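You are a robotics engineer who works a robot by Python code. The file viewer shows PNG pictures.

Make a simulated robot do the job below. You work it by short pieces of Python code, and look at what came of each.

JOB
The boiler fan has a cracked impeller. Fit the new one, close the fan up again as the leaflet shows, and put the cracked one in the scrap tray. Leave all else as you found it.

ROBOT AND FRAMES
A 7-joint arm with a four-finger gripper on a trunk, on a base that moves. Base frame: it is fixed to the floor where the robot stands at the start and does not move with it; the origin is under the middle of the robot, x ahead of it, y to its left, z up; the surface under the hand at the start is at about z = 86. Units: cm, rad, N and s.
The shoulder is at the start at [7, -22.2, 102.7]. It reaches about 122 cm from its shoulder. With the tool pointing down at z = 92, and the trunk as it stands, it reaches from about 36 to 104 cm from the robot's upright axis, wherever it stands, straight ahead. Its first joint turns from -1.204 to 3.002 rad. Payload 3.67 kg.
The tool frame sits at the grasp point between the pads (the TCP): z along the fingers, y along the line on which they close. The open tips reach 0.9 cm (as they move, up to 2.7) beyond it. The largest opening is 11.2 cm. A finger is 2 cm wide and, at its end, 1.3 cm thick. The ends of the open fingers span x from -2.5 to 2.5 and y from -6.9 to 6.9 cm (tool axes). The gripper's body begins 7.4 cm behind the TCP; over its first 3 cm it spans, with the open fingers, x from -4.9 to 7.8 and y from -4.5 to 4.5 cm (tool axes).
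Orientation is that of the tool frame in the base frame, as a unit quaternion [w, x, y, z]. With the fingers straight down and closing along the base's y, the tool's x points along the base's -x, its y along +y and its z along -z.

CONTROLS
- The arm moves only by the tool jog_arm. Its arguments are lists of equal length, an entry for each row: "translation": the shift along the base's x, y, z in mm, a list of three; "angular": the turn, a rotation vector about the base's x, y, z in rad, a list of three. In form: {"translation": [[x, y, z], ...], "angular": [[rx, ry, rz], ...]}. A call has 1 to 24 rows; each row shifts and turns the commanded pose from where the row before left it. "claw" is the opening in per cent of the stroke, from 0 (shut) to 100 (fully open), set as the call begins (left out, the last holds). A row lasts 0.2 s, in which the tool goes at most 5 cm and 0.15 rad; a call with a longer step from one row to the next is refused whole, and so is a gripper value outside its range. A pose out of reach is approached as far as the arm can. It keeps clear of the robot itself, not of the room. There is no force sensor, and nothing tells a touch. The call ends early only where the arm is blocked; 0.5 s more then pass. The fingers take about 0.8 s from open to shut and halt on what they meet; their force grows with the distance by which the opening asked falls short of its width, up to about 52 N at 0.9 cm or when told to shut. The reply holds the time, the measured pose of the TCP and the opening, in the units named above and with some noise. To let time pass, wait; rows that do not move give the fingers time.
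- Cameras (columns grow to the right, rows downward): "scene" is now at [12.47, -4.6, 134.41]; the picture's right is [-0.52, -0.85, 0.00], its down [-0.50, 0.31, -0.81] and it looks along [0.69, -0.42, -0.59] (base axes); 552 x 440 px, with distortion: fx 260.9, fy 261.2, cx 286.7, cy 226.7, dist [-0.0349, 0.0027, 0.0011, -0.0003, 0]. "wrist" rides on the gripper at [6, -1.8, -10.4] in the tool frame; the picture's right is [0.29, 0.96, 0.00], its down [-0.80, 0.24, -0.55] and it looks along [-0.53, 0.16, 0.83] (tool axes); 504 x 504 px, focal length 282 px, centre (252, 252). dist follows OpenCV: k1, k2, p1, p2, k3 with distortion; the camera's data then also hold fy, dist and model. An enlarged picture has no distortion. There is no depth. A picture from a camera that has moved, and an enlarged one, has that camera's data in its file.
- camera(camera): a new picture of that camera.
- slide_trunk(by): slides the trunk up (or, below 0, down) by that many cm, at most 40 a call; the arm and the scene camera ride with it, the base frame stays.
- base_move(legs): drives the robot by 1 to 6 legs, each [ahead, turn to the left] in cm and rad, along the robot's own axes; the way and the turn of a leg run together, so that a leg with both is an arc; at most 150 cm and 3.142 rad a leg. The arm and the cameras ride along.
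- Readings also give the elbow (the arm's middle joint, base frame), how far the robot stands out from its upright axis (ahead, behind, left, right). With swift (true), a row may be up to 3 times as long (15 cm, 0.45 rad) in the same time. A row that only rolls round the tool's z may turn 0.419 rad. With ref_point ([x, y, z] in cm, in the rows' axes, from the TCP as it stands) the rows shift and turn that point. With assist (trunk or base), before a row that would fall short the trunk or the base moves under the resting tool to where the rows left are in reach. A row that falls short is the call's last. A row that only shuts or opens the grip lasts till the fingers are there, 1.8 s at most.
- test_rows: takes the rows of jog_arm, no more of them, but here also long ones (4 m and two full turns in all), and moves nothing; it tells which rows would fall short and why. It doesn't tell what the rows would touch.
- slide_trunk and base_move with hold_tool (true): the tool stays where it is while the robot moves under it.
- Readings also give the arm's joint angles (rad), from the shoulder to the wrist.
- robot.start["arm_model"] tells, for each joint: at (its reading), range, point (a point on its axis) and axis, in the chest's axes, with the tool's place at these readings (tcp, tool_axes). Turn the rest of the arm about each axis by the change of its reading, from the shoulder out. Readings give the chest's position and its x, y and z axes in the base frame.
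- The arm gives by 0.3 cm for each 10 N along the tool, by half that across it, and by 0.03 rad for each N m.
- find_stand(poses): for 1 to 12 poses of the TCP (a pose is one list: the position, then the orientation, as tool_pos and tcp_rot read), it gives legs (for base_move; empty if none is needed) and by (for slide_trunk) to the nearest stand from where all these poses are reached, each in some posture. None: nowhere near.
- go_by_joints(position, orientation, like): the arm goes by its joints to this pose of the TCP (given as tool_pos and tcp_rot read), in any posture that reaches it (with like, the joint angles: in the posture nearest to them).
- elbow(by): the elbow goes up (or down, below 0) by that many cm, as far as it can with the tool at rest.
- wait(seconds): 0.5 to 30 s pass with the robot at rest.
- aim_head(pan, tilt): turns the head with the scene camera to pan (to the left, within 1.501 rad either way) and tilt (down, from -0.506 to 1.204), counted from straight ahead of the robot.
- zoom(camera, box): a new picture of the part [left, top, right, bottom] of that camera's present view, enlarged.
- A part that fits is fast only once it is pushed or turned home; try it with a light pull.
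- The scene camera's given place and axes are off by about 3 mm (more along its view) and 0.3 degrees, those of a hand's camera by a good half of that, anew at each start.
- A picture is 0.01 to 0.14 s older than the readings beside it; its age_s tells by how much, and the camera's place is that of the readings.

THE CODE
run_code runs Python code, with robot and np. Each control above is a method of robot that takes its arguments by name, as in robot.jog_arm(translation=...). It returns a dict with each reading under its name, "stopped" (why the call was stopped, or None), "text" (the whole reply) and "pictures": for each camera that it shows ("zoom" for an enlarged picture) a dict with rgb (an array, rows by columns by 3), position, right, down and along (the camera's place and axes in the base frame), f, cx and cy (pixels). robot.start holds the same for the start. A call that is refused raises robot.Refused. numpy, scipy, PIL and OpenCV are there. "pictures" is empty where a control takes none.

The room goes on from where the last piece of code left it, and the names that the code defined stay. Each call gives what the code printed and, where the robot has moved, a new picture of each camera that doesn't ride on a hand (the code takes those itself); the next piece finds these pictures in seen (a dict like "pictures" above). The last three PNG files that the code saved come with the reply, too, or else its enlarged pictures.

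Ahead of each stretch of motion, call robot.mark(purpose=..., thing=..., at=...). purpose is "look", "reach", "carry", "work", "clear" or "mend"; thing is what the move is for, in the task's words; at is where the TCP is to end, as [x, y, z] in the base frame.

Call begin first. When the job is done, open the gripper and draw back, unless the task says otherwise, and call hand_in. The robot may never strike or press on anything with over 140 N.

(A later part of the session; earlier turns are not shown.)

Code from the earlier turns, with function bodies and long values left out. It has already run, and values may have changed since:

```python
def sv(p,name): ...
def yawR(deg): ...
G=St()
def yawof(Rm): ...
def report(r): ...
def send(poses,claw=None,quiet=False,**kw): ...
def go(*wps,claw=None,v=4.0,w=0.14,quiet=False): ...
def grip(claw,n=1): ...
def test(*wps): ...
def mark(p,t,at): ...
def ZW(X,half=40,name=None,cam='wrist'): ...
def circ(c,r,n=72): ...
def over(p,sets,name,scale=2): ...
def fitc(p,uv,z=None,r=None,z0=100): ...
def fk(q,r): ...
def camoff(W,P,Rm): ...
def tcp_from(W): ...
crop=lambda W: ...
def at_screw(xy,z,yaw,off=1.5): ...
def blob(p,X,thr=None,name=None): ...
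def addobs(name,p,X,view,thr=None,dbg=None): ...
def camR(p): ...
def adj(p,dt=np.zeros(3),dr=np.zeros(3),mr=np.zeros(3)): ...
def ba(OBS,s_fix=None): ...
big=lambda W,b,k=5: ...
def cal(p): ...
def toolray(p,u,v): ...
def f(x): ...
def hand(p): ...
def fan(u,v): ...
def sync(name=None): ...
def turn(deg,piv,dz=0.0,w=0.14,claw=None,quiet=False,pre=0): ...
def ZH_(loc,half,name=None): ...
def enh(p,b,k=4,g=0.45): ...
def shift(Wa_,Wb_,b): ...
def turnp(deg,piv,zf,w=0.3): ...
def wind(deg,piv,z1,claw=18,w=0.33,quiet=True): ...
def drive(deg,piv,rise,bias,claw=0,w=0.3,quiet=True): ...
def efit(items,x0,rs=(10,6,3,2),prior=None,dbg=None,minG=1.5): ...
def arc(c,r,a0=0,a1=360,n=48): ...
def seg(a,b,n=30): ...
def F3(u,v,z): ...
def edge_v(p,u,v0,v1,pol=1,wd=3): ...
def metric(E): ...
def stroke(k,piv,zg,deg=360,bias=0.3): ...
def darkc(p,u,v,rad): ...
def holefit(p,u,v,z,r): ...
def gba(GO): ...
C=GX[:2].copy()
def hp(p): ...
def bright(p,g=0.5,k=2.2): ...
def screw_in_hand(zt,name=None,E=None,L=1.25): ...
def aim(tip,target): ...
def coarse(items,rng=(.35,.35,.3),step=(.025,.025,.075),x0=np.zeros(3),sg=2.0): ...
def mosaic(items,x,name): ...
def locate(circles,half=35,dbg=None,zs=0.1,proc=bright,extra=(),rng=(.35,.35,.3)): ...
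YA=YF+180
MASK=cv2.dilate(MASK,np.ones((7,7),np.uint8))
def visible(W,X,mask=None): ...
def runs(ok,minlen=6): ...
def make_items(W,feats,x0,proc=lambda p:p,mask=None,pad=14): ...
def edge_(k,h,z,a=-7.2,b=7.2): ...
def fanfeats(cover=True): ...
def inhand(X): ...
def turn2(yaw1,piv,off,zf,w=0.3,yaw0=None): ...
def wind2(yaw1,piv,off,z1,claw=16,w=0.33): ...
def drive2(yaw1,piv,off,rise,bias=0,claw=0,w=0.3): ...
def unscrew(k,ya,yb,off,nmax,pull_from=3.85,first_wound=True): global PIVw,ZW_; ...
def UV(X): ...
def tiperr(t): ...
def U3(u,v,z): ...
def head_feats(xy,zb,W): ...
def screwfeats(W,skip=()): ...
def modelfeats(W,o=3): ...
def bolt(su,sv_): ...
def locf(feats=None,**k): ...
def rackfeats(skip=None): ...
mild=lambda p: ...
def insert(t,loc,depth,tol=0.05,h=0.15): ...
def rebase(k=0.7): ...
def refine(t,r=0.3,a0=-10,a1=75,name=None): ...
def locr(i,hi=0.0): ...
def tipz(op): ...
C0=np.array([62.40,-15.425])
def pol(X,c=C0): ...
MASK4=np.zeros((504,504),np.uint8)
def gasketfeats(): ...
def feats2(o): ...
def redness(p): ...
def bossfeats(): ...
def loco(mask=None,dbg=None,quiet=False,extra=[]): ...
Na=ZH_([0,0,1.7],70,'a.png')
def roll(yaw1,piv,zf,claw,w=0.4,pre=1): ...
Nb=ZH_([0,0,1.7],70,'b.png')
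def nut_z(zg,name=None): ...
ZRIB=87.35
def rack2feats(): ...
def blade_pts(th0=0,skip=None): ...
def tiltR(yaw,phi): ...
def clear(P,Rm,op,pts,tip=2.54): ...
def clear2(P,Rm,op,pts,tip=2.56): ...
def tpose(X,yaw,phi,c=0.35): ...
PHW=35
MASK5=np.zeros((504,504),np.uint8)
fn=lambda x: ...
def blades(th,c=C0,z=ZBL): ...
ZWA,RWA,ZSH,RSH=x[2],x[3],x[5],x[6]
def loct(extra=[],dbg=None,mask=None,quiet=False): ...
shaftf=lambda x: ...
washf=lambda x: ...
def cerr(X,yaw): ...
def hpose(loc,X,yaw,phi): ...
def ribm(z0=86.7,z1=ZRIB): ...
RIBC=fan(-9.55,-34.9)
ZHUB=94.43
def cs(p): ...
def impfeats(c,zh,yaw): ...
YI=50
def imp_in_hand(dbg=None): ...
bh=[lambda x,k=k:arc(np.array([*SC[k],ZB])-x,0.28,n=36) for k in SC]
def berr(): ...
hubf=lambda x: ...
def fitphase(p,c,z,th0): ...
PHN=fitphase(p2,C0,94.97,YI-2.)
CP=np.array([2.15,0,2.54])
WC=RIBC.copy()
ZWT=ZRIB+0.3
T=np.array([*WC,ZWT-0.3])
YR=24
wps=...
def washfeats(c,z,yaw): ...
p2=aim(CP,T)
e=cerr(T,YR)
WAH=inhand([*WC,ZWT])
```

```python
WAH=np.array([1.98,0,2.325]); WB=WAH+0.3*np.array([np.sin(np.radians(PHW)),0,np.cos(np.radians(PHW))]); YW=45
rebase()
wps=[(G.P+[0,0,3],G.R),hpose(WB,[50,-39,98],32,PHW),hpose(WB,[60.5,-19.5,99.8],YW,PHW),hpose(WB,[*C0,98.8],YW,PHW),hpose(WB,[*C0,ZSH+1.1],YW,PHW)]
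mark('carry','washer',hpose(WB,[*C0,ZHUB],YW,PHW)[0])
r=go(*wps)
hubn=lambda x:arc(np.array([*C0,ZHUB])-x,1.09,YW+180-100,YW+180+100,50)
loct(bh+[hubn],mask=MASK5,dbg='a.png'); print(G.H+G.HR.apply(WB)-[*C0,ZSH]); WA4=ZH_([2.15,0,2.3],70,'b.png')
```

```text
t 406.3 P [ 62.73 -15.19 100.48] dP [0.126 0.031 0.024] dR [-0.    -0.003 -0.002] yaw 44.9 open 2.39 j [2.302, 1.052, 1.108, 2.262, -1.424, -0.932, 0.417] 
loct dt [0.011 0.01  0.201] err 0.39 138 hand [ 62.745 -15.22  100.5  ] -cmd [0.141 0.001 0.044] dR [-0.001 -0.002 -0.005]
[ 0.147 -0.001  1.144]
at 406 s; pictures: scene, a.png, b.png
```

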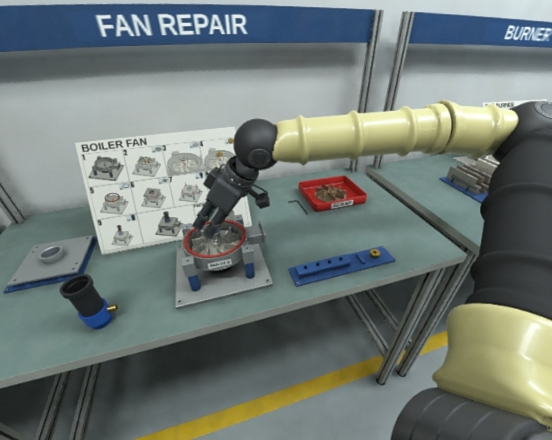

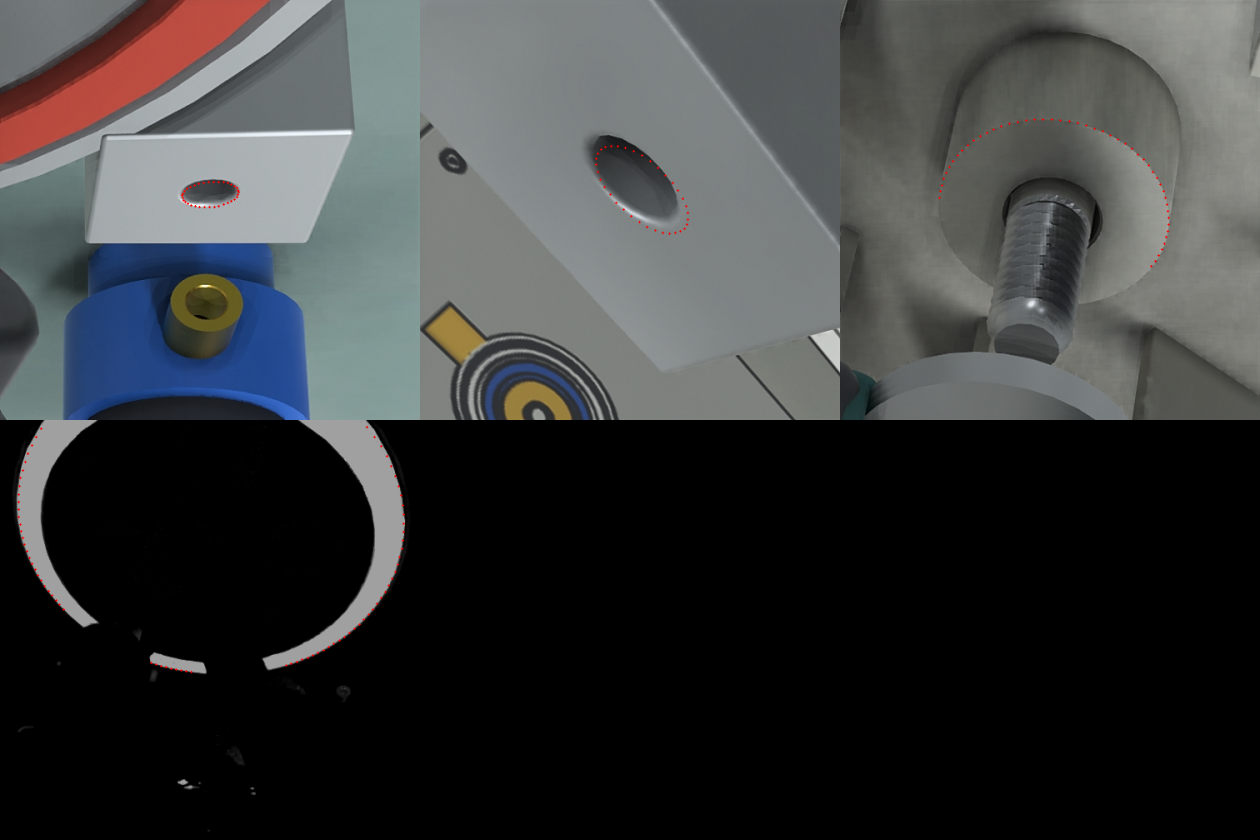

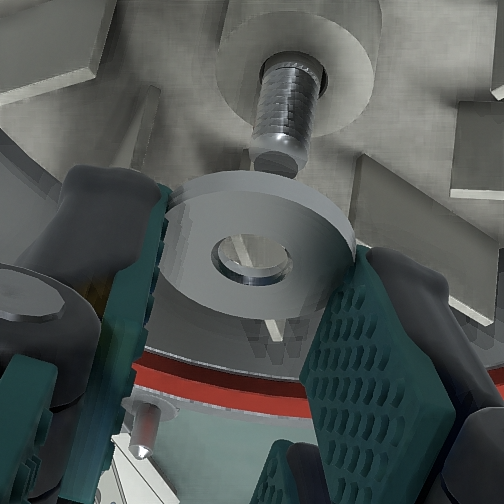

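```python
def werr(z): return G.H+G.HR.apply(WB)-[*C0,z]
r=go((aim(WB,[*C0,ZSH+0.2]),None),v=0.6,quiet=True)
hubn2=lambda x:arc(np.array([*C0,93.31])-x,1.09,YW+180-70,YW+180+70,40)
loct([hubn,hubn2],mask=MASK5); e=werr(ZSH); print(e); ZH_([2.15,0,2.3],70,'a.png')
if np.hypot(*e[:2])<0.16:
    p2=aim(WB,[*C0,ZSH-0.55]); r=send([(p2+[0,0,z],G.R) for z in (0.68,0.35,0)])
    loct([hubn2],mask=MASK5); print(werr(ZSH)); ZH_([2.15,0,2.3],70,'b.png')
```

```text
loct dt [0.044 0.145 0.06 ] err 0.62 151 hand [ 62.617 -15.228  99.562] -cmd [ 0.16  -0.008  0.05 ] dR [-0.003 -0.003 -0.006]
[ 0.021 -0.017  0.206]
t 408.3 P [ 62.55 -15.33  98.83] dP [ 0.115 -0.127  0.074] dR [-0.004 -0.003 -0.006] yaw 44.9 open 2.39 j [2.29, 1.056, 1.089, 2.278, -1.457, -0.915, 0.431] 
loct dt [0.055 0.137 0.041] err 0.66 92 hand [ 62.598 -15.137  98.855] -cmd [0.163 0.066 0.099] dR [ 0.    -0.003 -0.003]
[ 0.002  0.086 -0.502]
at 408 s; pictures: scene, a.png, b.png
```

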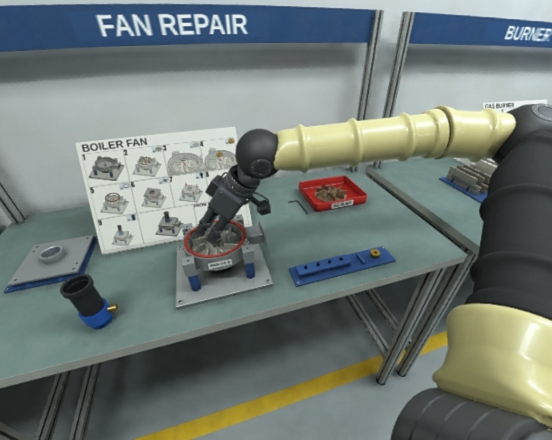

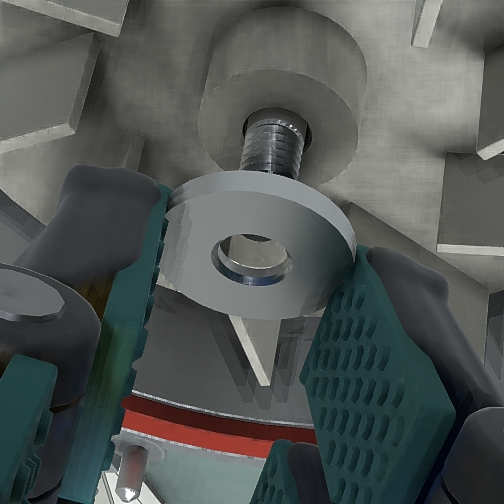

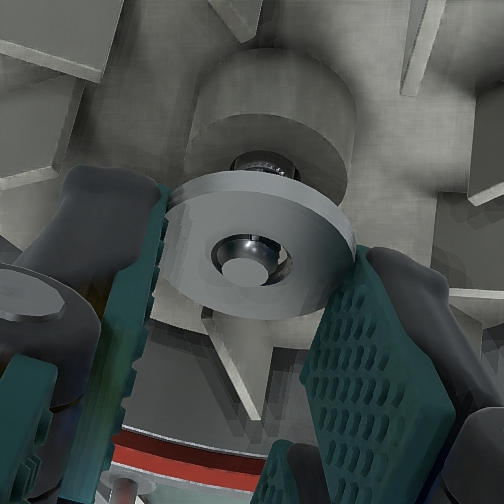

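```python
p2=aim(WB,[*C0,ZHUB-0.03]); p2[:2]=G.P[:2]+0.5*(p2-G.P)[:2]
r=send([(p2+[0,0,z],G.R) for z in (0.7,0.3,0)])
loct([shaftf],mask=MASK5); e=werr(ZHUB); print(e); ZH_([2.15,0,2.3],70,'a.png')
if e[2]<0.2:
    mark('clear','washer',G.P+[0,0,4])
    r=grip(25,2); r=go((G.P+[0,0,1.2],None),(G.P+[0,0,3.6],None),v=1.5)
    loct([shaftf,washf],mask=MASK5,dbg='b.png'); ZW([*C0,94.5],16,'c.png',cam='scene')
```

```text
t 409.1 P [ 62.47 -15.28  97.83] dP [ 0.036 -0.034  0.188] dR [-0.001 -0.005 -0.005] yaw 44.9 open 2.39 j [2.281, 1.059, 1.077, 2.286, -1.484, -0.899, 0.443] 
loct dt [0.021 0.172 0.062] err 0.26 97 hand [ 62.511 -15.237  97.891] -cmd [0.077 0.009 0.249] dR [-0.001 -0.007 -0.006]
[-0.071 -0.018  0.119]
t 410.1 P [ 62.37 -15.36  97.73] dP [-0.064 -0.114  0.088] dR [ 0.005  0.002 -0.005] yaw 44.5 open 2.8 j [2.279, 1.061, 1.075, 2.285, -1.477, -0.897, 0.44] 
t 411.4 P [ 62.29 -15.31 101.4 ] dP [-0.144 -0.064  0.158] dR [ 0.005  0.002 -0.005] yaw 44.5 open 2.8 j [2.304, 1.058, 1.122, 2.262, -1.408, -0.942, 0.415] 
loct dt [0.047 0.177 0.03 ] err 0.38 139 hand [ 62.477 -15.178 101.357] -cmd [0.043 0.068 0.115] dR [ 0.004  0.001 -0.007]
at 411 s; pictures: scene, a.png, b.png, c.png
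```

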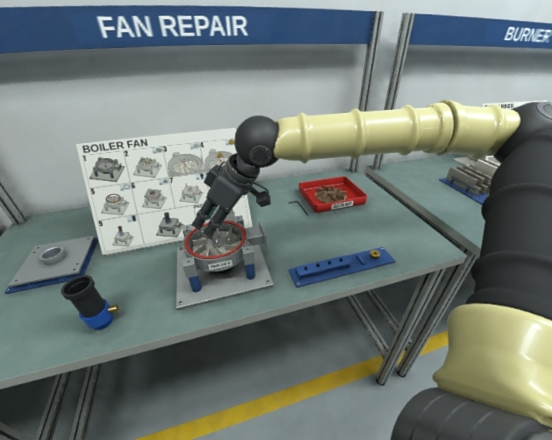

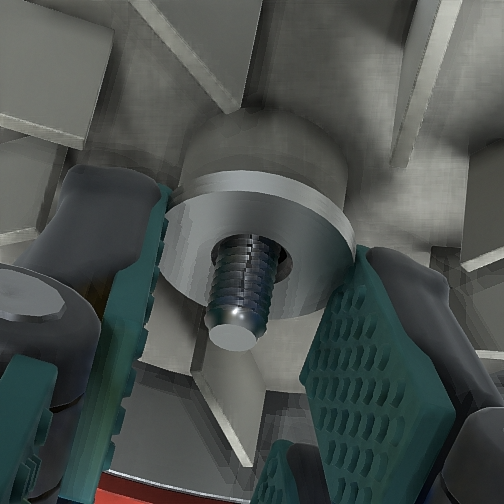

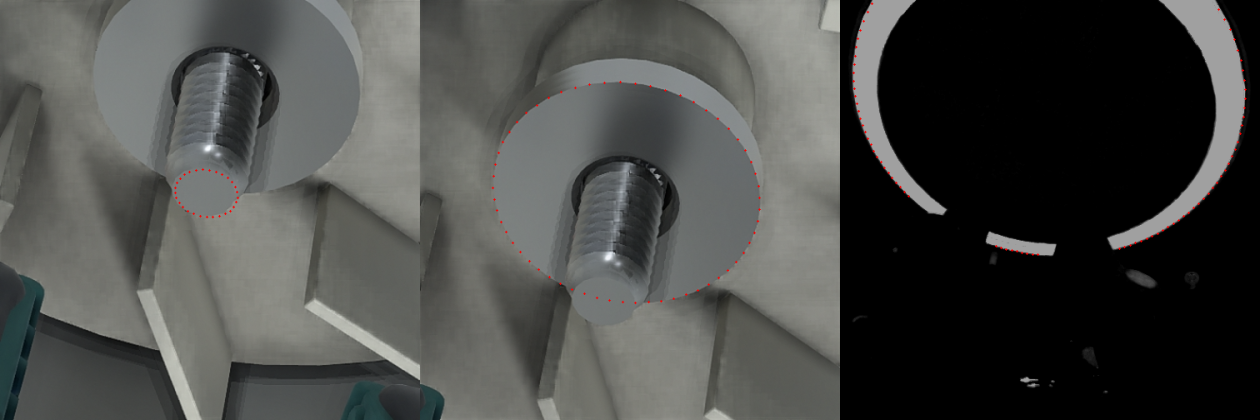

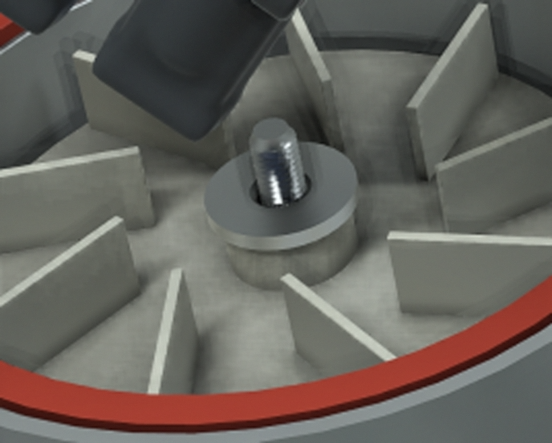

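```python
rebase(); NP=np.array([43.98,-51.42]); ZNT=88.18
wps=[(np.array([60,-20,104]),tiltR(60,28)),(np.array([50,-41,101]),tiltR(130,5)),(np.array([*NP,95.5]),yawR(YA)),(np.array([*NP,92.3]),yawR(YA))]
test(*wps)
mark('reach','impeller nut',[*NP,89.8])
r=go(*wps,claw=35); G.Y=YA
def poly12(c,r,a0):
    return [seg([c[0]+r*np.cos(np.radians(a0+30*k+3)),c[1]+r*np.sin(np.radians(a0+30*k+3)),c[2]],[c[0]+r*np.cos(np.radians(a0+30*k+27)),c[1]+r*np.sin(np.radians(a0+30*k+27)),c[2]],6) for k in range(12)]
def nutfeats(c,z): return [lambda x:arc(np.array([*c,z-.03])-x[:3],1.272,n=72),lambda x:arc(np.array([*c,z])-x[:3],0.505,n=36)]
locf(nutfeats(NP,ZNT),mask=MASK4,dbg='a.png',rng=(.4,.4,.3)); print(inhand([*NP,ZNT])); sv(G.W,'b.png')
```

```text
every row is in reach
t 415.9 P [ 43.94 -51.74  92.3 ] dP [-0.04 -0.32  0.  ] dR [ 0.002 -0.002  0.007] yaw 167.0 open 3.95 j [2.346, 1.731, 1.148, 2.278, -1.428, -1.904, -2.318] 
locf dt [-0.158  0.059  0.038] err 0.57 33 hand [ 43.808 -51.679  92.248] -cmd [-0.172 -0.259 -0.052] dR [ 0.002 -0.004  0.005]
[ 0.095 -0.28   4.069]
at 416 s; pictures: scene, a.png, b.png
```

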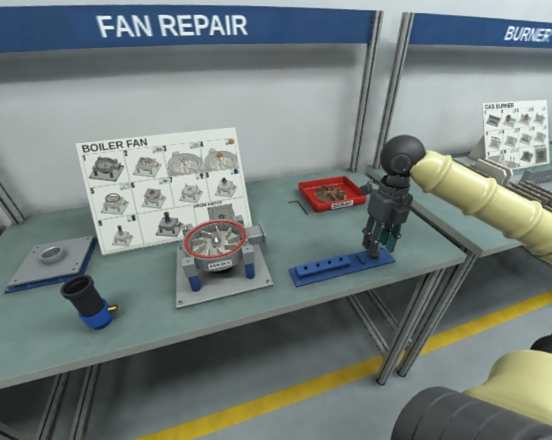

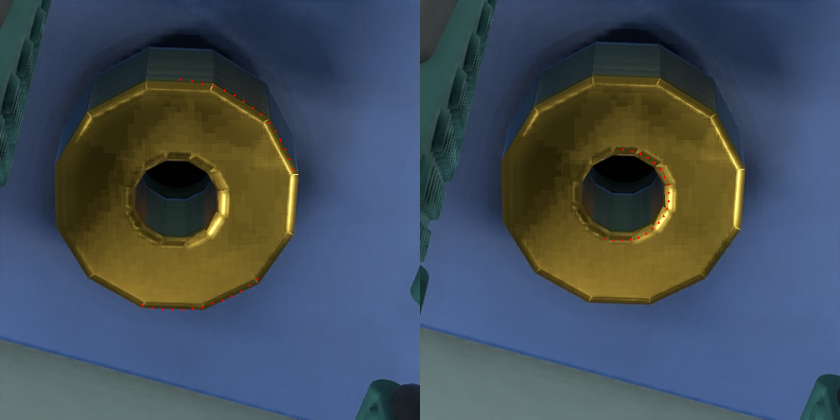

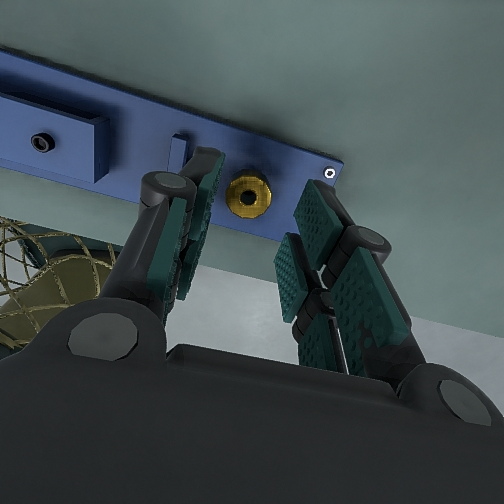

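```python
p=aim([0,0,1.66],[*NP,ZNT]); r=go((p,None),v=1.2)
NOM=np.zeros((504,504),np.uint8); NOM[340:]=1
locf(nutfeats(NP,ZNT),mask=NOM,dbg='a.png'); a=inhand([*NP,ZNT]); print(a)
e=aim([0,0,1.66],[*NP,ZNT])-G.P
r=send([(G.P+(0.7*e if np.linalg.norm(e)>0.08 else 0),G.R)]*3,claw=12)
NC1=ZH_([0,0,1.7],70,'b.png'); print(shift(Na,NC1,(215,160,345,335)))
```

```text
t 417.0 P [ 44.29 -51.24  89.81] dP [ 0.145 -0.076 -0.082] dR [ 0.002 -0.     0.007] yaw 167.0 open 3.95 j [2.323, 1.735, 1.115, 2.288, -1.463, -1.861, -2.318] 
locf dt [0.284 0.152 0.467] err 0.61 83 hand [ 44.455 -51.219  90.355] -cmd [ 0.309 -0.055  0.463] dR [-0.     0.     0.004]
[-0.417  0.303  2.175]
t 417.7 P [ 43.83 -51.37  89.68] dP [ 0.017 -0.066  0.148] dR [ 0.002 -0.002  0.007] yaw 167.0 open 2.39 j [2.321, 1.747, 1.117, 2.295, -1.47, -1.866, -2.323] 
(array([3.557, 3.246], dtype=float32), 0.14571731544100044)
at 418 s; pictures: scene, a.png, b.png
```

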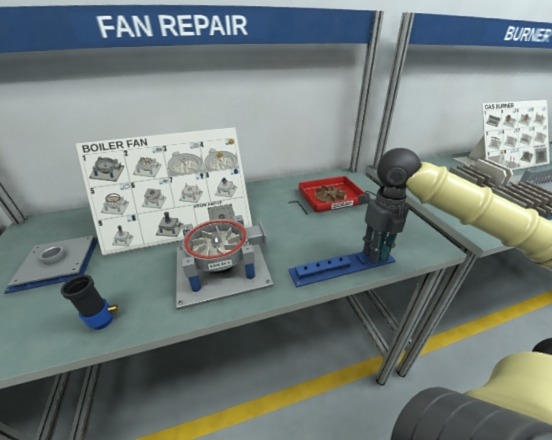

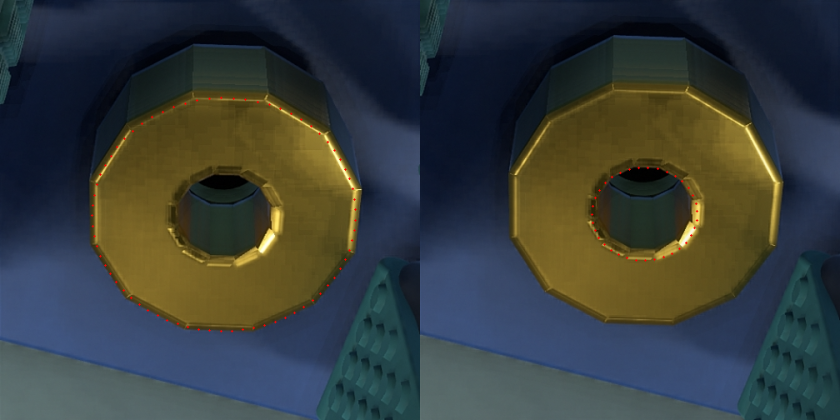

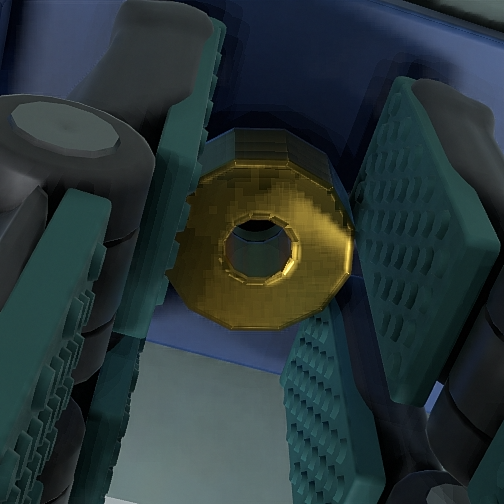

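```python
def nut_in_hand(E,name=None,x0=(0,0,1.6)):
    h=hp(E)
    def fn(x):
        c=[x[0],x[1],x[2]]; P=poly12([c[0],c[1],c[2]+.05],1.30,x[3]); Q=poly12([c[0],c[1],c[2]+1.06],1.30,x[3])
        ang=lambda k:(x[3]+30*k+15+180)%360-180
        return [(P[k],0) for k in range(12) if abs(ang(k))>110]+[(Q[k],0) for k in range(12) if -20<ang(k)<70]+[(arc(c,0.52,n=36),0)]
    x=np.array([*x0,0.]); 
    f0=lambda t:fn(np.r_[t,0.]); t=coarse([(h,f0)],rng=(.3,.1,.3),step=(.02,.02,.05),x0=np.array(x0,float),sg=1.2)
    x,e,n=efit([(h,fn)],np.r_[t,0.],rs=(4,3,2),dbg=[name],prior=lambda x:[(x[1])/.05,(x[3])/3]); print(x,e,n); return x
nut_in_hand(Na,'a.png'); nut_in_hand(Nb); nx=nut_in_hand(NC1,'b.png')
```

```text
[-0.12   0.094  1.794 -0.199] 0.4588533775635417 50
[-0.103  0.032  1.796  0.359] 0.435888476330485 64
[ 0.057 -0.001  1.513 -0.15 ] 0.35245909202681014 66
at 418 s; pictures: a.png, b.png
```

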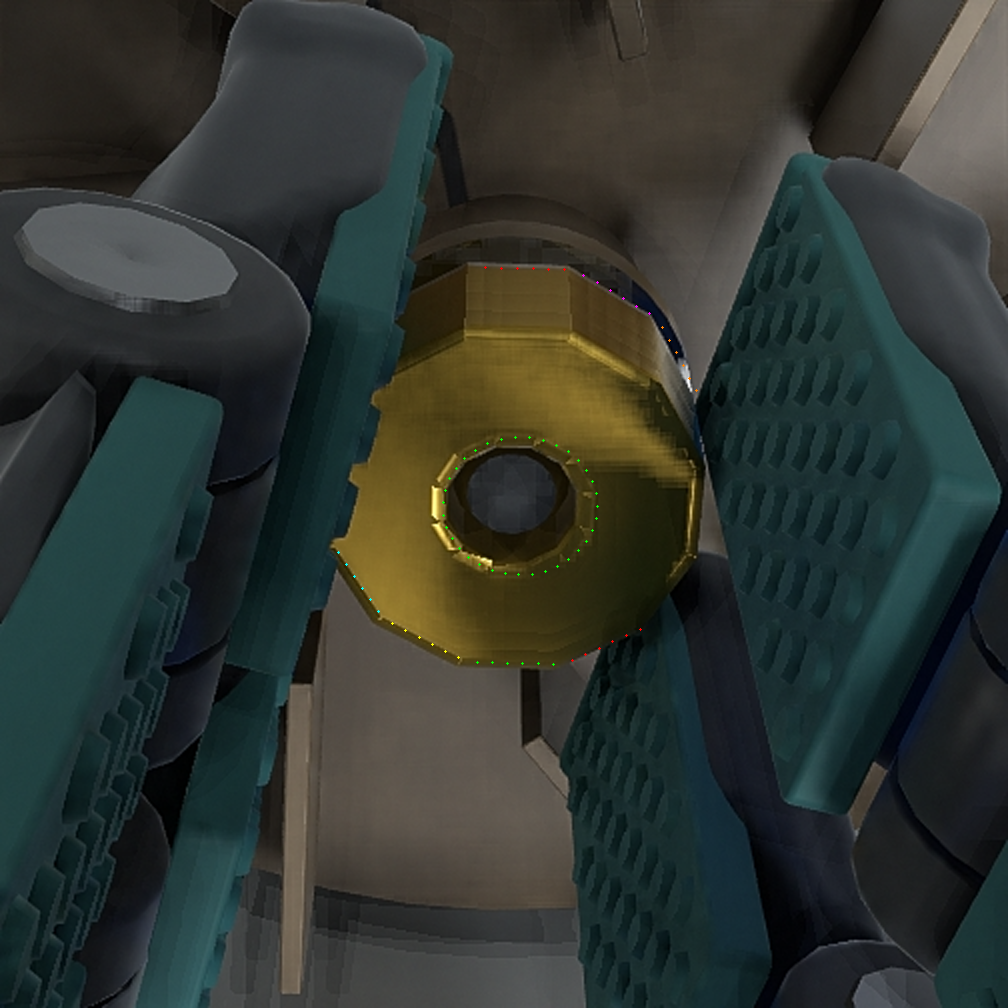

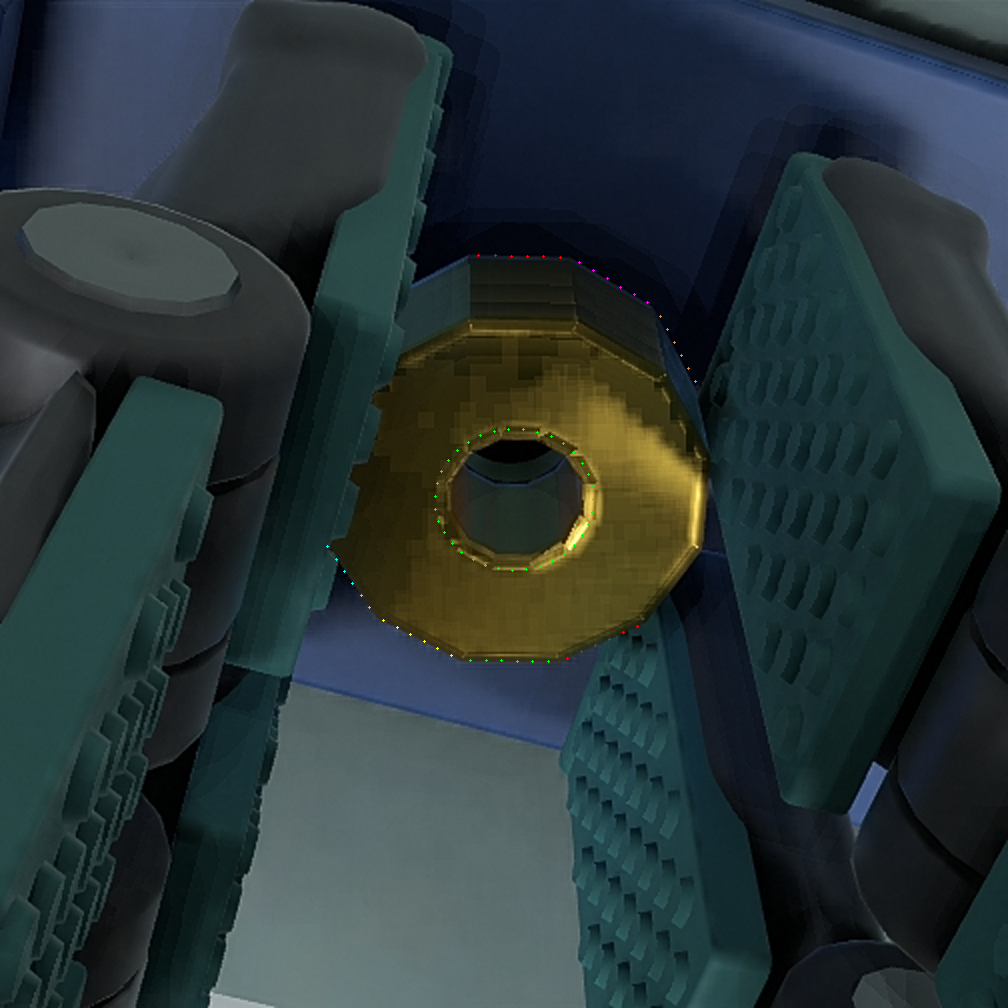

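```python
NB=np.array([0.055,0,3.01]); G.P=np.array(G.last['tool_pos'])
Y0=218
wps=[(G.P+[0,0,3],G.R),(np.array([49,-41,101.5]),yawR(180)),(np.array([60.5,-19,103]),yawR(212)),hpose(NB,[*C0,ZSH+2.5],Y0,0),hpose(NB,[*C0,ZSH+0.9],Y0,0)]
mark('carry','impeller nut',[*C0,98.2])
r=go(*wps); G.Y=Y0
washn=lambda x:arc(np.array([*C0,ZWA])-x,RWA,G.Y+180-55,G.Y+180+75,30)
def locn(dbg=None,quiet=False,wash=True):
    loct(bh+[lambda x,b=bolt(a,b):arc(b-x,0.242,n=36) for a,b in [(-1,-1),(-1,1),(1,1),(1,-1)]]+([washn] if wash else []),mask=MASK,dbg=dbg,quiet=quiet)
locn('a.png'); print(G.H+G.HR.apply(NB)-[*C0,ZSH]); NC2=ZH_([0,0,1.7],70,'b.png'); nut_in_hand(NC2); ZW([*C0,96],20,'c.png',cam='scene');
```

```text
t 421.0 P [ 62.55 -15.65  99.95] dP [ 0.193 -0.191  0.024] dR [ 0.007 -0.002  0.007] yaw -141.6 open 2.39 j [2.152, 0.824, 1.267, 2.03, -1.162, -1.52, -2.674] 
loct dt [-0.022 -0.106  0.02 ] err 0.6 168 hand [ 62.548 -15.67   99.77 ] -cmd [ 0.191 -0.212 -0.156] dR [0.01  0.001 0.007]
[ 0.189 -0.182  0.745]
[-0.084  0.048  1.835 -0.668] 0.5672194663075195 67
at 421 s; pictures: scene, a.png, b.png, c.png
```

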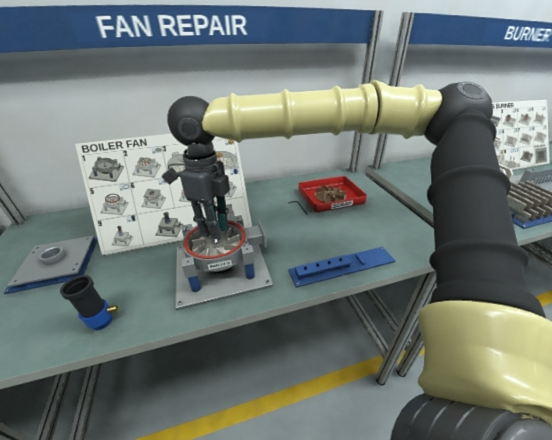

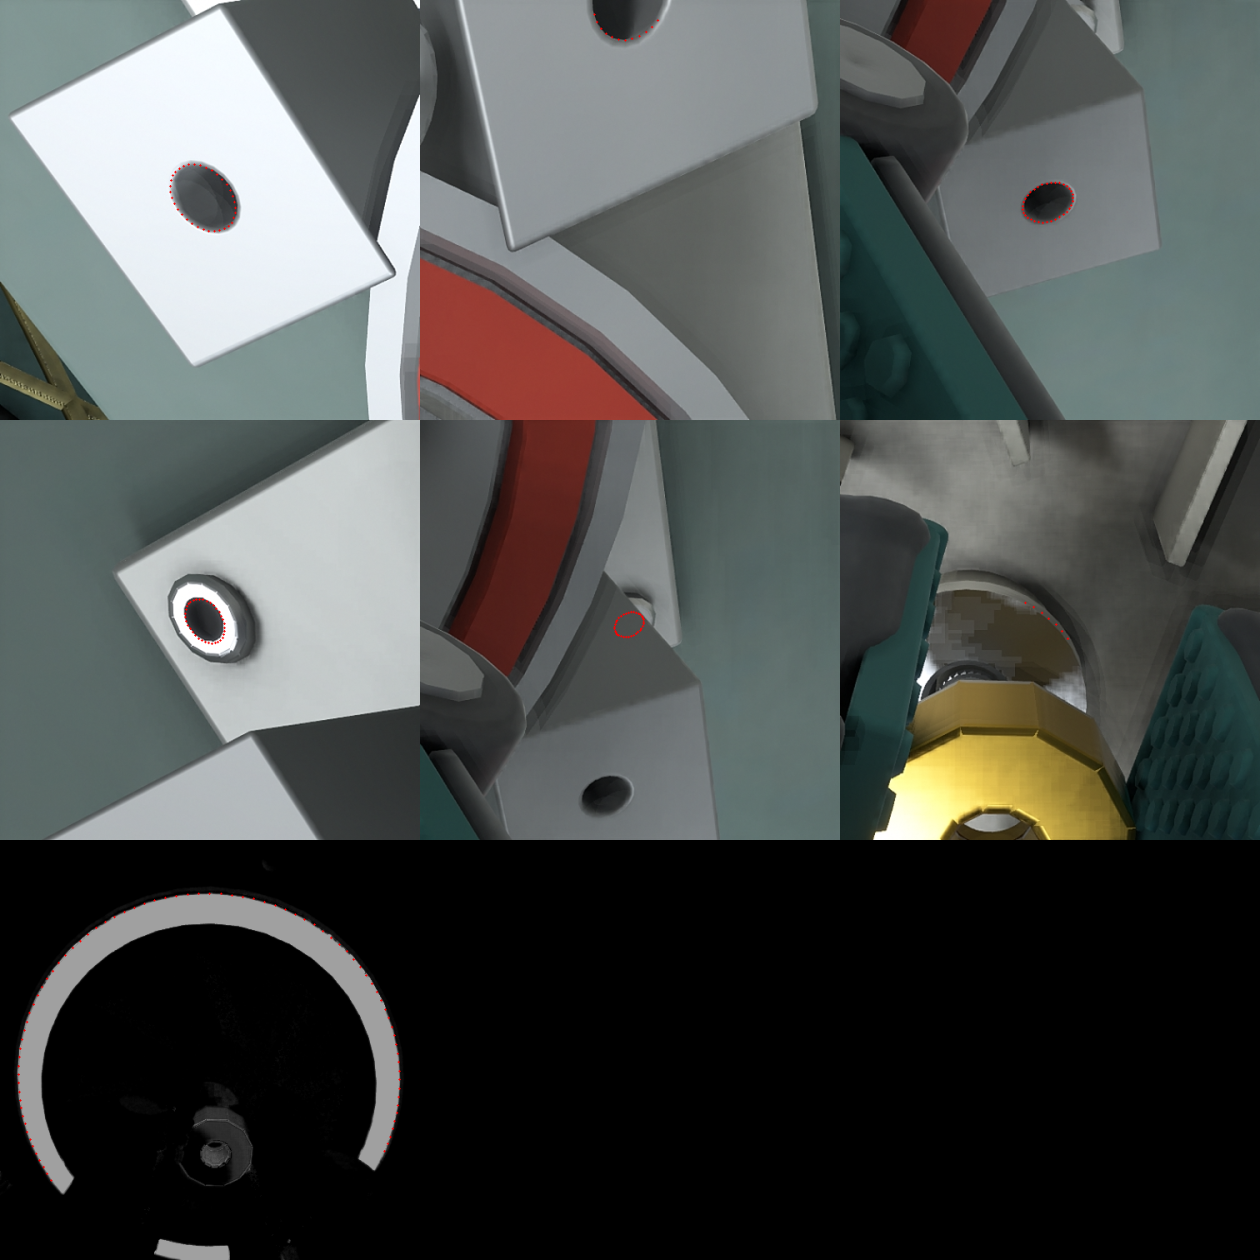

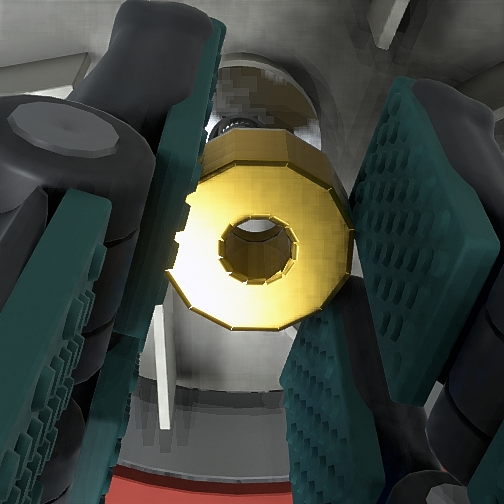

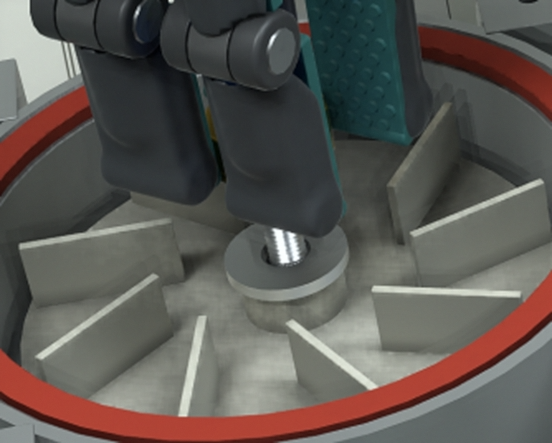

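```python
rebase(); 
r=go(hpose(NB,[*C0,ZSH+0.2],Y0,0),v=0.6,quiet=True)
locn(); e=G.H+G.HR.apply(NB)-[*C0,ZSH]; print(e)
if np.hypot(*e[:2])>0.14:
    r=go((aim(NB,[*C0,ZSH+0.12]),None),quiet=True); locn(); e=G.H+G.HR.apply(NB)-[*C0,ZSH]; print(e)
if np.hypot(*e[:2])<=0.14:
    p2=aim(NB,[*C0,ZSH-0.5]); r=send([(p2+[0,0,z],G.R) for z in (0.6,0.3,0)])
    locn(); print(G.H+G.HR.apply(NB)-[*C0,ZSH])
NC3=ZH_([0,0,1.7],70,'b.png')
```

```text
loct dt [ 0.038  0.176 -0.08 ] err 0.4 168 hand [ 62.314 -15.318  99.256] -cmd [-0.043  0.141  0.031] dR [-0.006  0.003 -0.002]
[-0.051  0.124  0.23 ]
t 422.5 P [ 62.33 -15.5   98.94] dP [-0.078  0.083  0.444] dR [-0.008 -0.001 -0.001] yaw -142.1 open 2.39 j [2.14, 0.817, 1.269, 2.04, -1.18, -1.522, -2.651] 
loct dt [ 0.015  0.065 -0.07 ] err 0.73 177 hand [ 62.277 -15.371  98.944] -cmd [-0.131  0.212  0.449] dR [-0.008 -0.    -0.001]
[-0.079  0.065 -0.082]
at 423 s; pictures: scene, b.png
```

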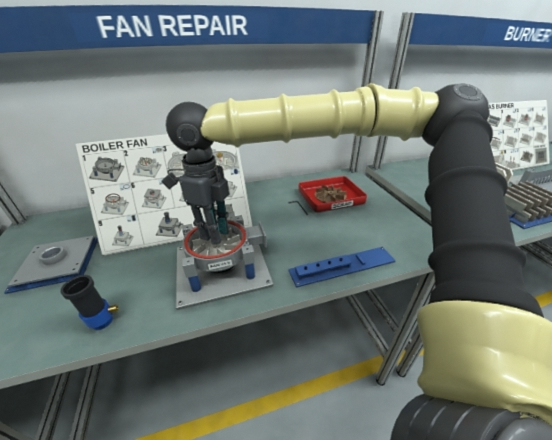

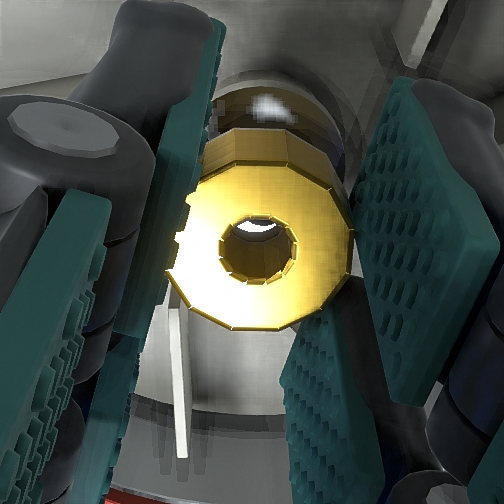

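```python
mark('mend','impeller nut',[*C0,98.2])
r=send([(G.P+[0.03,-0.02,0.5],G.R),(G.P+[0.07,-0.06,0.6],G.R)],quiet=True)
locn(); e=G.H+G.HR.apply(NB)-[*C0,ZSH]; print(e); ZH_([0,0,1.7],70,'a.png');
```

```text
loct dt [ 0.071  0.099 -0.015] err 0.53 174 hand [ 62.296 -15.427  99.124] -cmd [-0.181  0.216  0.028] dR [-0.004  0.003  0.   ]
[-0.069  0.019  0.098]
at 423 s; pictures: scene, a.png
```

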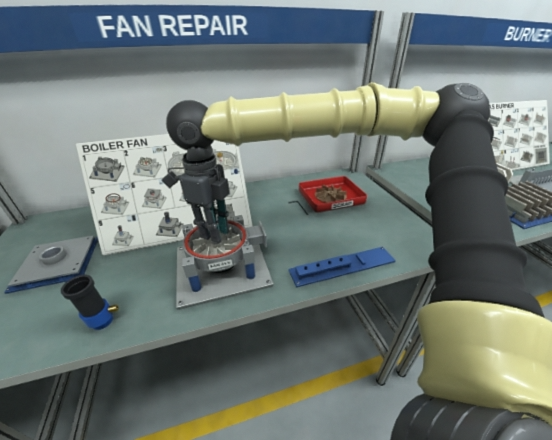

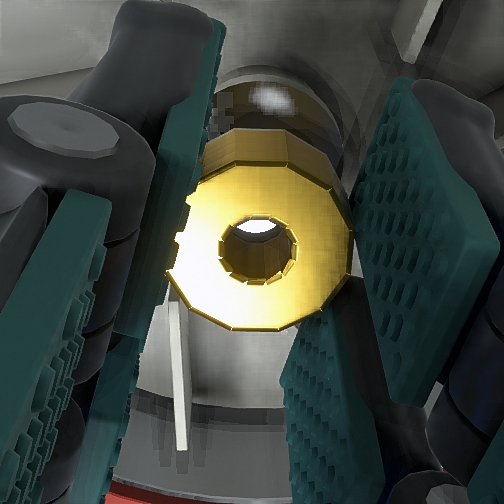

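```python
E=ZH_([0.05,0,2.4],24); h=hp(E); sh_=inhand([*C0,ZSH]); print(sh_,inhand([*C0,ZWA]))
over(h,[arc([0.055,0,1.51],0.52),arc([0.055,0,1.6],0.44),arc([0.055,0,2.61],0.44),arc([0.055,0,3.01],0.44),arc(sh_,0.295)],'a.png')
E2_=ZH_([0.05,0,3.5],60); h=hp(E2_); wa=inhand([*C0,ZWA])
over(h,[arc(wa,RWA),arc(wa+[0,0,.3],RWA),arc(wa+[0,0,1.42],1.09)],'b.png')
```

```text
[0.098 0.057 3.108] [0.104 0.055 4.391]
at 423 s; pictures: a.png, b.png
```

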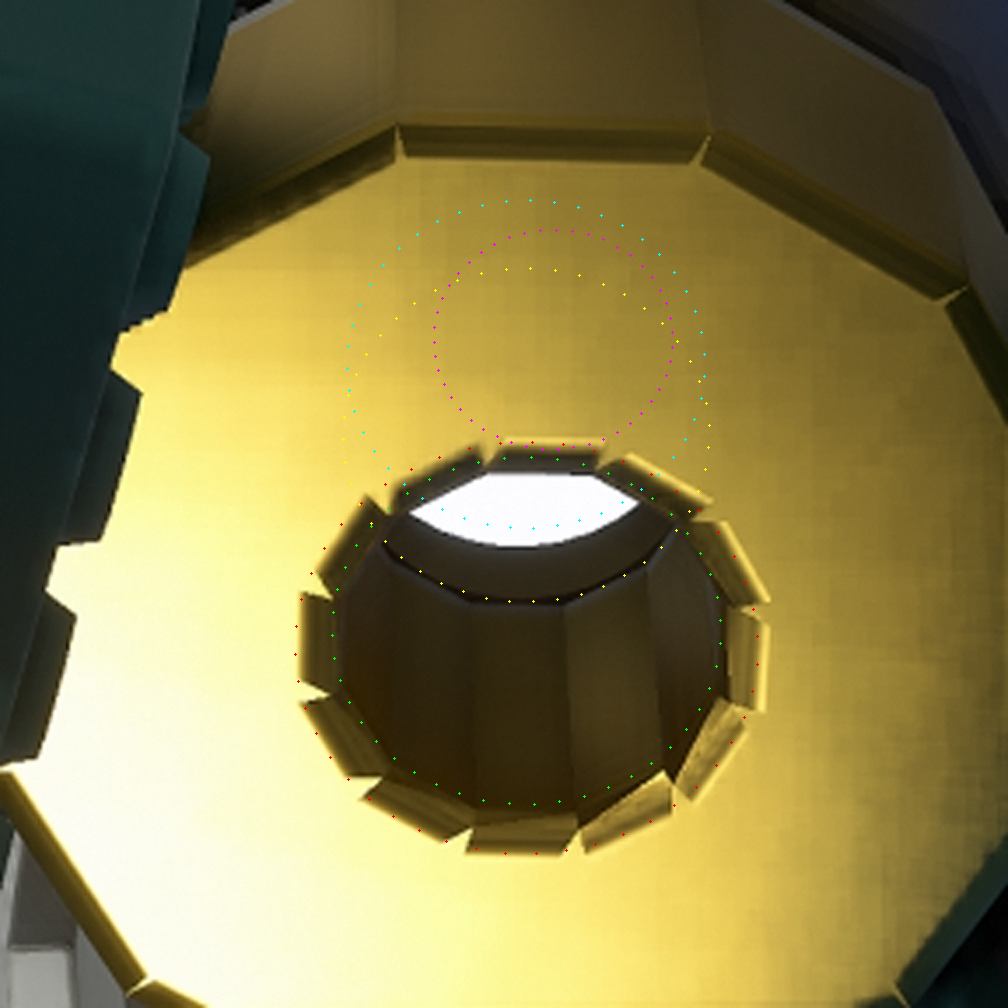

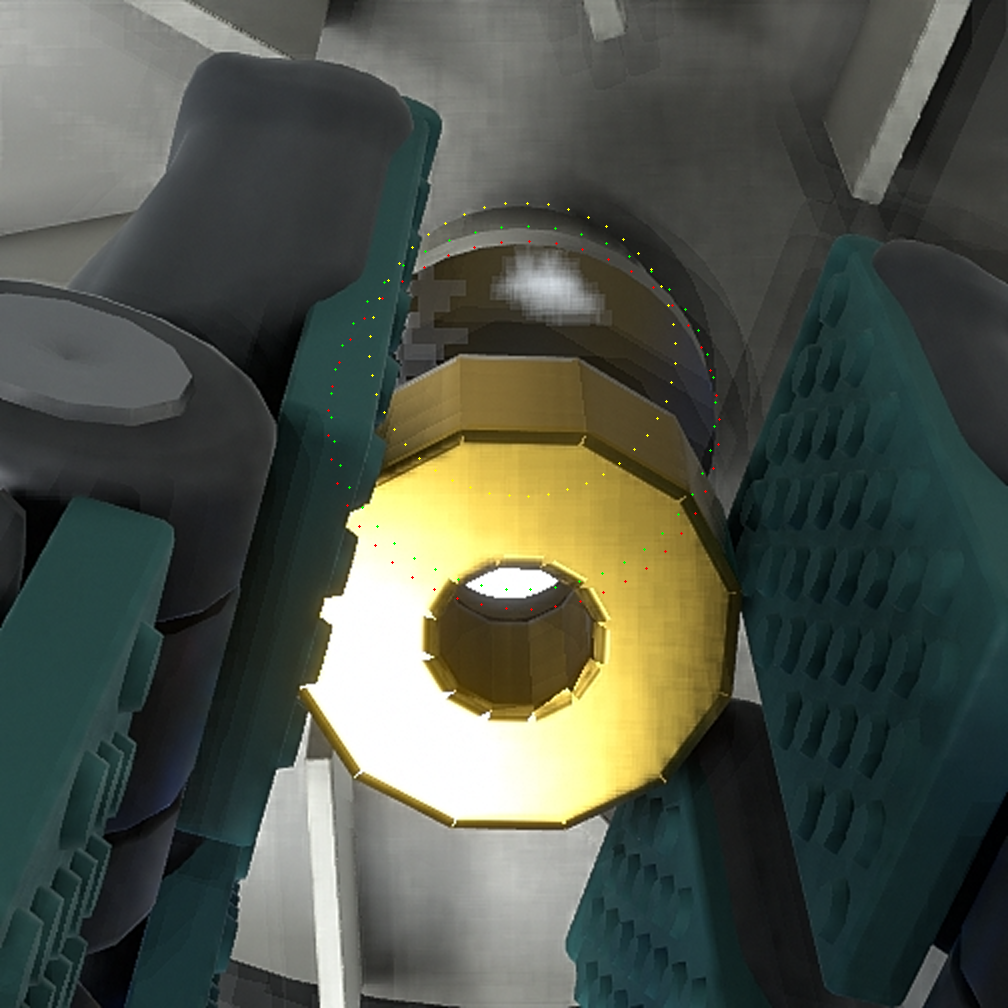

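```python
mark('work','impeller nut',[*C0,97.7])
NB=np.array([0.055,0,2.95])
d=aim(NB,[*C0,ZSH+0.1])-G.P; d[2]=0
r=send([(G.P+d,G.R)],quiet=True); locn(); e=G.H+G.HR.apply(NB)-[*C0,ZSH]; print(e)
piv=(G.P+G.R.apply([0.055,0,0]))[:2]-0.7*e[:2]; z0=G.P[2]; zt=z0-e[2]-0.4
r=send(turn2(Y0-50,piv,0.055,lambda t:z0+(zt-z0)*t,w=0.14))
locn(); print(G.H+G.HR.apply(NB)-[*C0,ZSH]); NC3=ZH_([0,0,1.7],70,'b.png')
```

```text
loct dt [-0.064 -0.032 -0.035] err 0.58 180 hand [ 62.319 -15.428  99.179] -cmd [-0.227  0.234  0.083] dR [-0.004  0.001  0.   ]
[-0.042  0.018  0.212]
t 425.5 P [ 62.45 -15.61  98.56] dP [-0.115  0.019  0.077] dR [-0.001  0.006  0.005] yaw 168.3 open 2.39 j [2.225, 0.796, 1.155, 2.037, -1.133, -1.452, -1.819] 
loct dt [ 0.101 -0.082  0.079] err 0.74 109 hand [ 62.314 -15.553  98.635] -cmd [-0.251  0.076  0.152] dR [0.    0.008 0.003]
[-0.055 -0.138 -0.332]
at 425 s; pictures: scene, b.png
```

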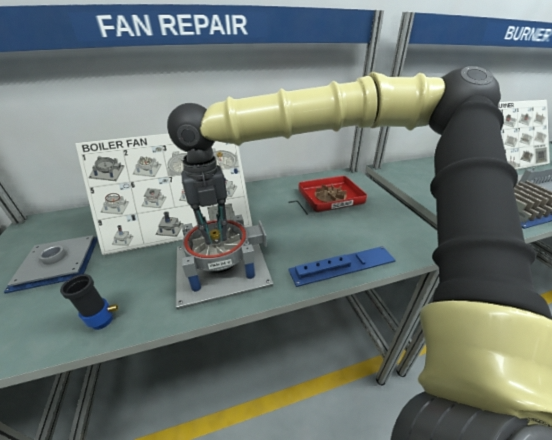

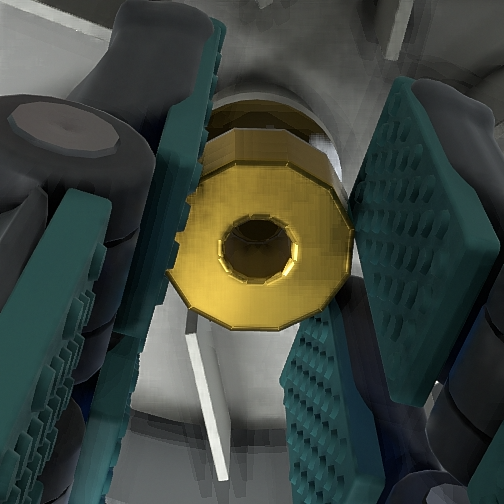

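```python
W=sync('w.png')
a=ZH_([0,0,2.5],60,'a.png')
b=ZW([*C,94.5],16,'b.png',cam='scene')
```

```text
hand [ 62.213 -15.471  98.556] -cmd [-0.352  0.158  0.073] -read [-0.237  0.139 -0.004] dR [0.    0.008 0.003]
at 425 s; pictures: w.png, a.png, b.png
```

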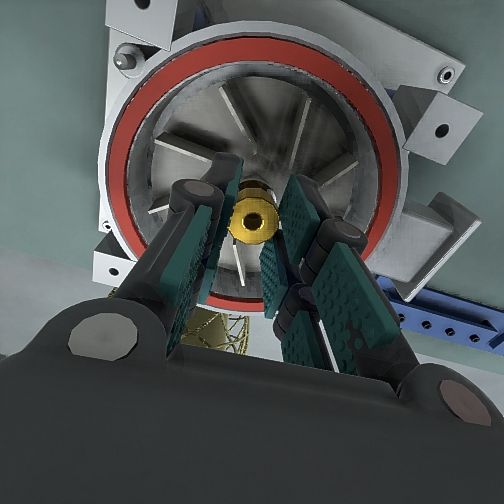

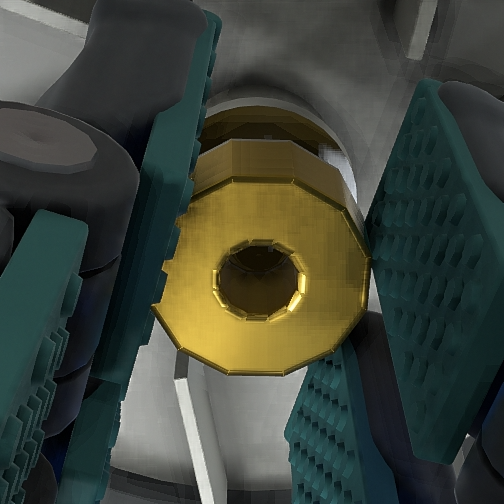

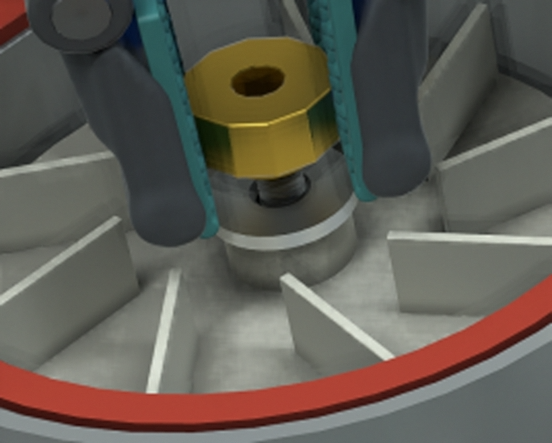

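```python
mark('work','impeller nut',[62.4,-15.43,98.05])
z0=G.P[2]
r=roll(-140,[62.42,-15.5],lambda t:z0-0.48*min(1,t*3)-0.08*t,12,w=0.3,pre=0)
report(r); locn(wash=False)
a=ZH_([0,0,2.5],60,'a.png')
b=ZW([*C,94.5],16,'b.png',cam='scene')
```

```text
t 429.6 P [ 62.39 -15.5   98.21] dP [-0.03   0.     0.287] dR [-0.009 -0.005 -0.007] yaw -140.4 open 2.33 j [2.819, 0.113, 0.225, 2.046, -0.257, -0.815, 2.806] 
loct dt [-0.041  0.102  0.157] err 0.64 89 hand [ 62.312 -15.5    98.241] -cmd [-0.108  0.     0.318] dR [-0.008 -0.004 -0.004]
at 430 s; pictures: scene, a.png, b.png
```

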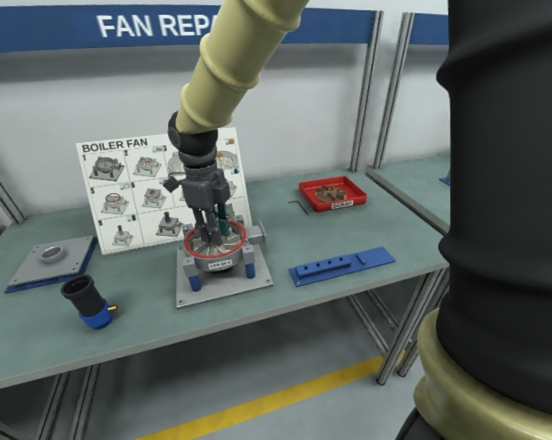

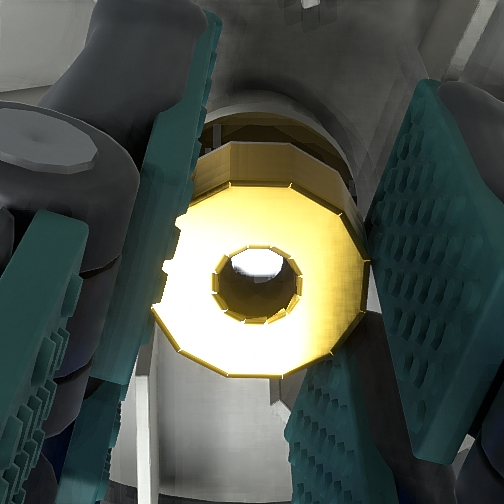

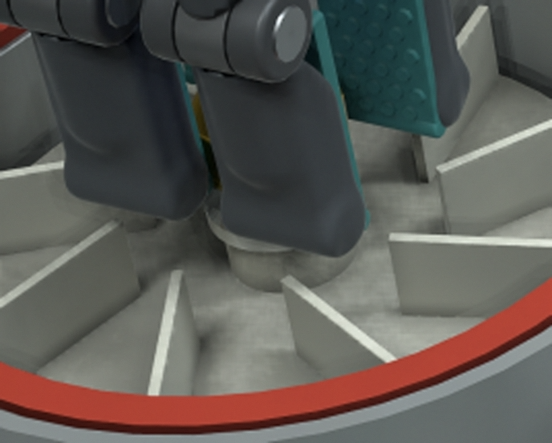

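```python
z0=G.P[2]
r=roll(220,[62.33,-15.47],lambda t:z0+0.15*min(1,t*3),34,w=0.4,pre=2)
report(r); locn(wash=False)
a=ZH_([0,0,2.5],60,'a.png')
b=ZW([*C,94.5],16,'b.png',cam='scene')
x=nut_in_hand(a,'c.png'); print('nut',G.H+G.HR.apply(x[:3]))
```

```text
t 434.3 P [ 62.27 -15.3   98.19] dP [-0.06   0.17   0.117] dR [-0.001 -0.003 -0.   ] yaw -140.0 open 3.8 j [2.15, 0.815, 1.241, 2.051, -1.18, -1.494, -2.688] 
loct dt [0.112 0.077 0.101] err 0.76 164 hand [ 62.143 -15.213  98.14 ] -cmd [-0.187  0.257  0.067] dR [-0.003 -0.003  0.002]
[ 0.175  0.07   1.433 -0.593] 0.6773895499635816 36
nut [ 62.327 -15.157  96.708]
at 434 s; pictures: scene, a.png, b.png, c.png
```

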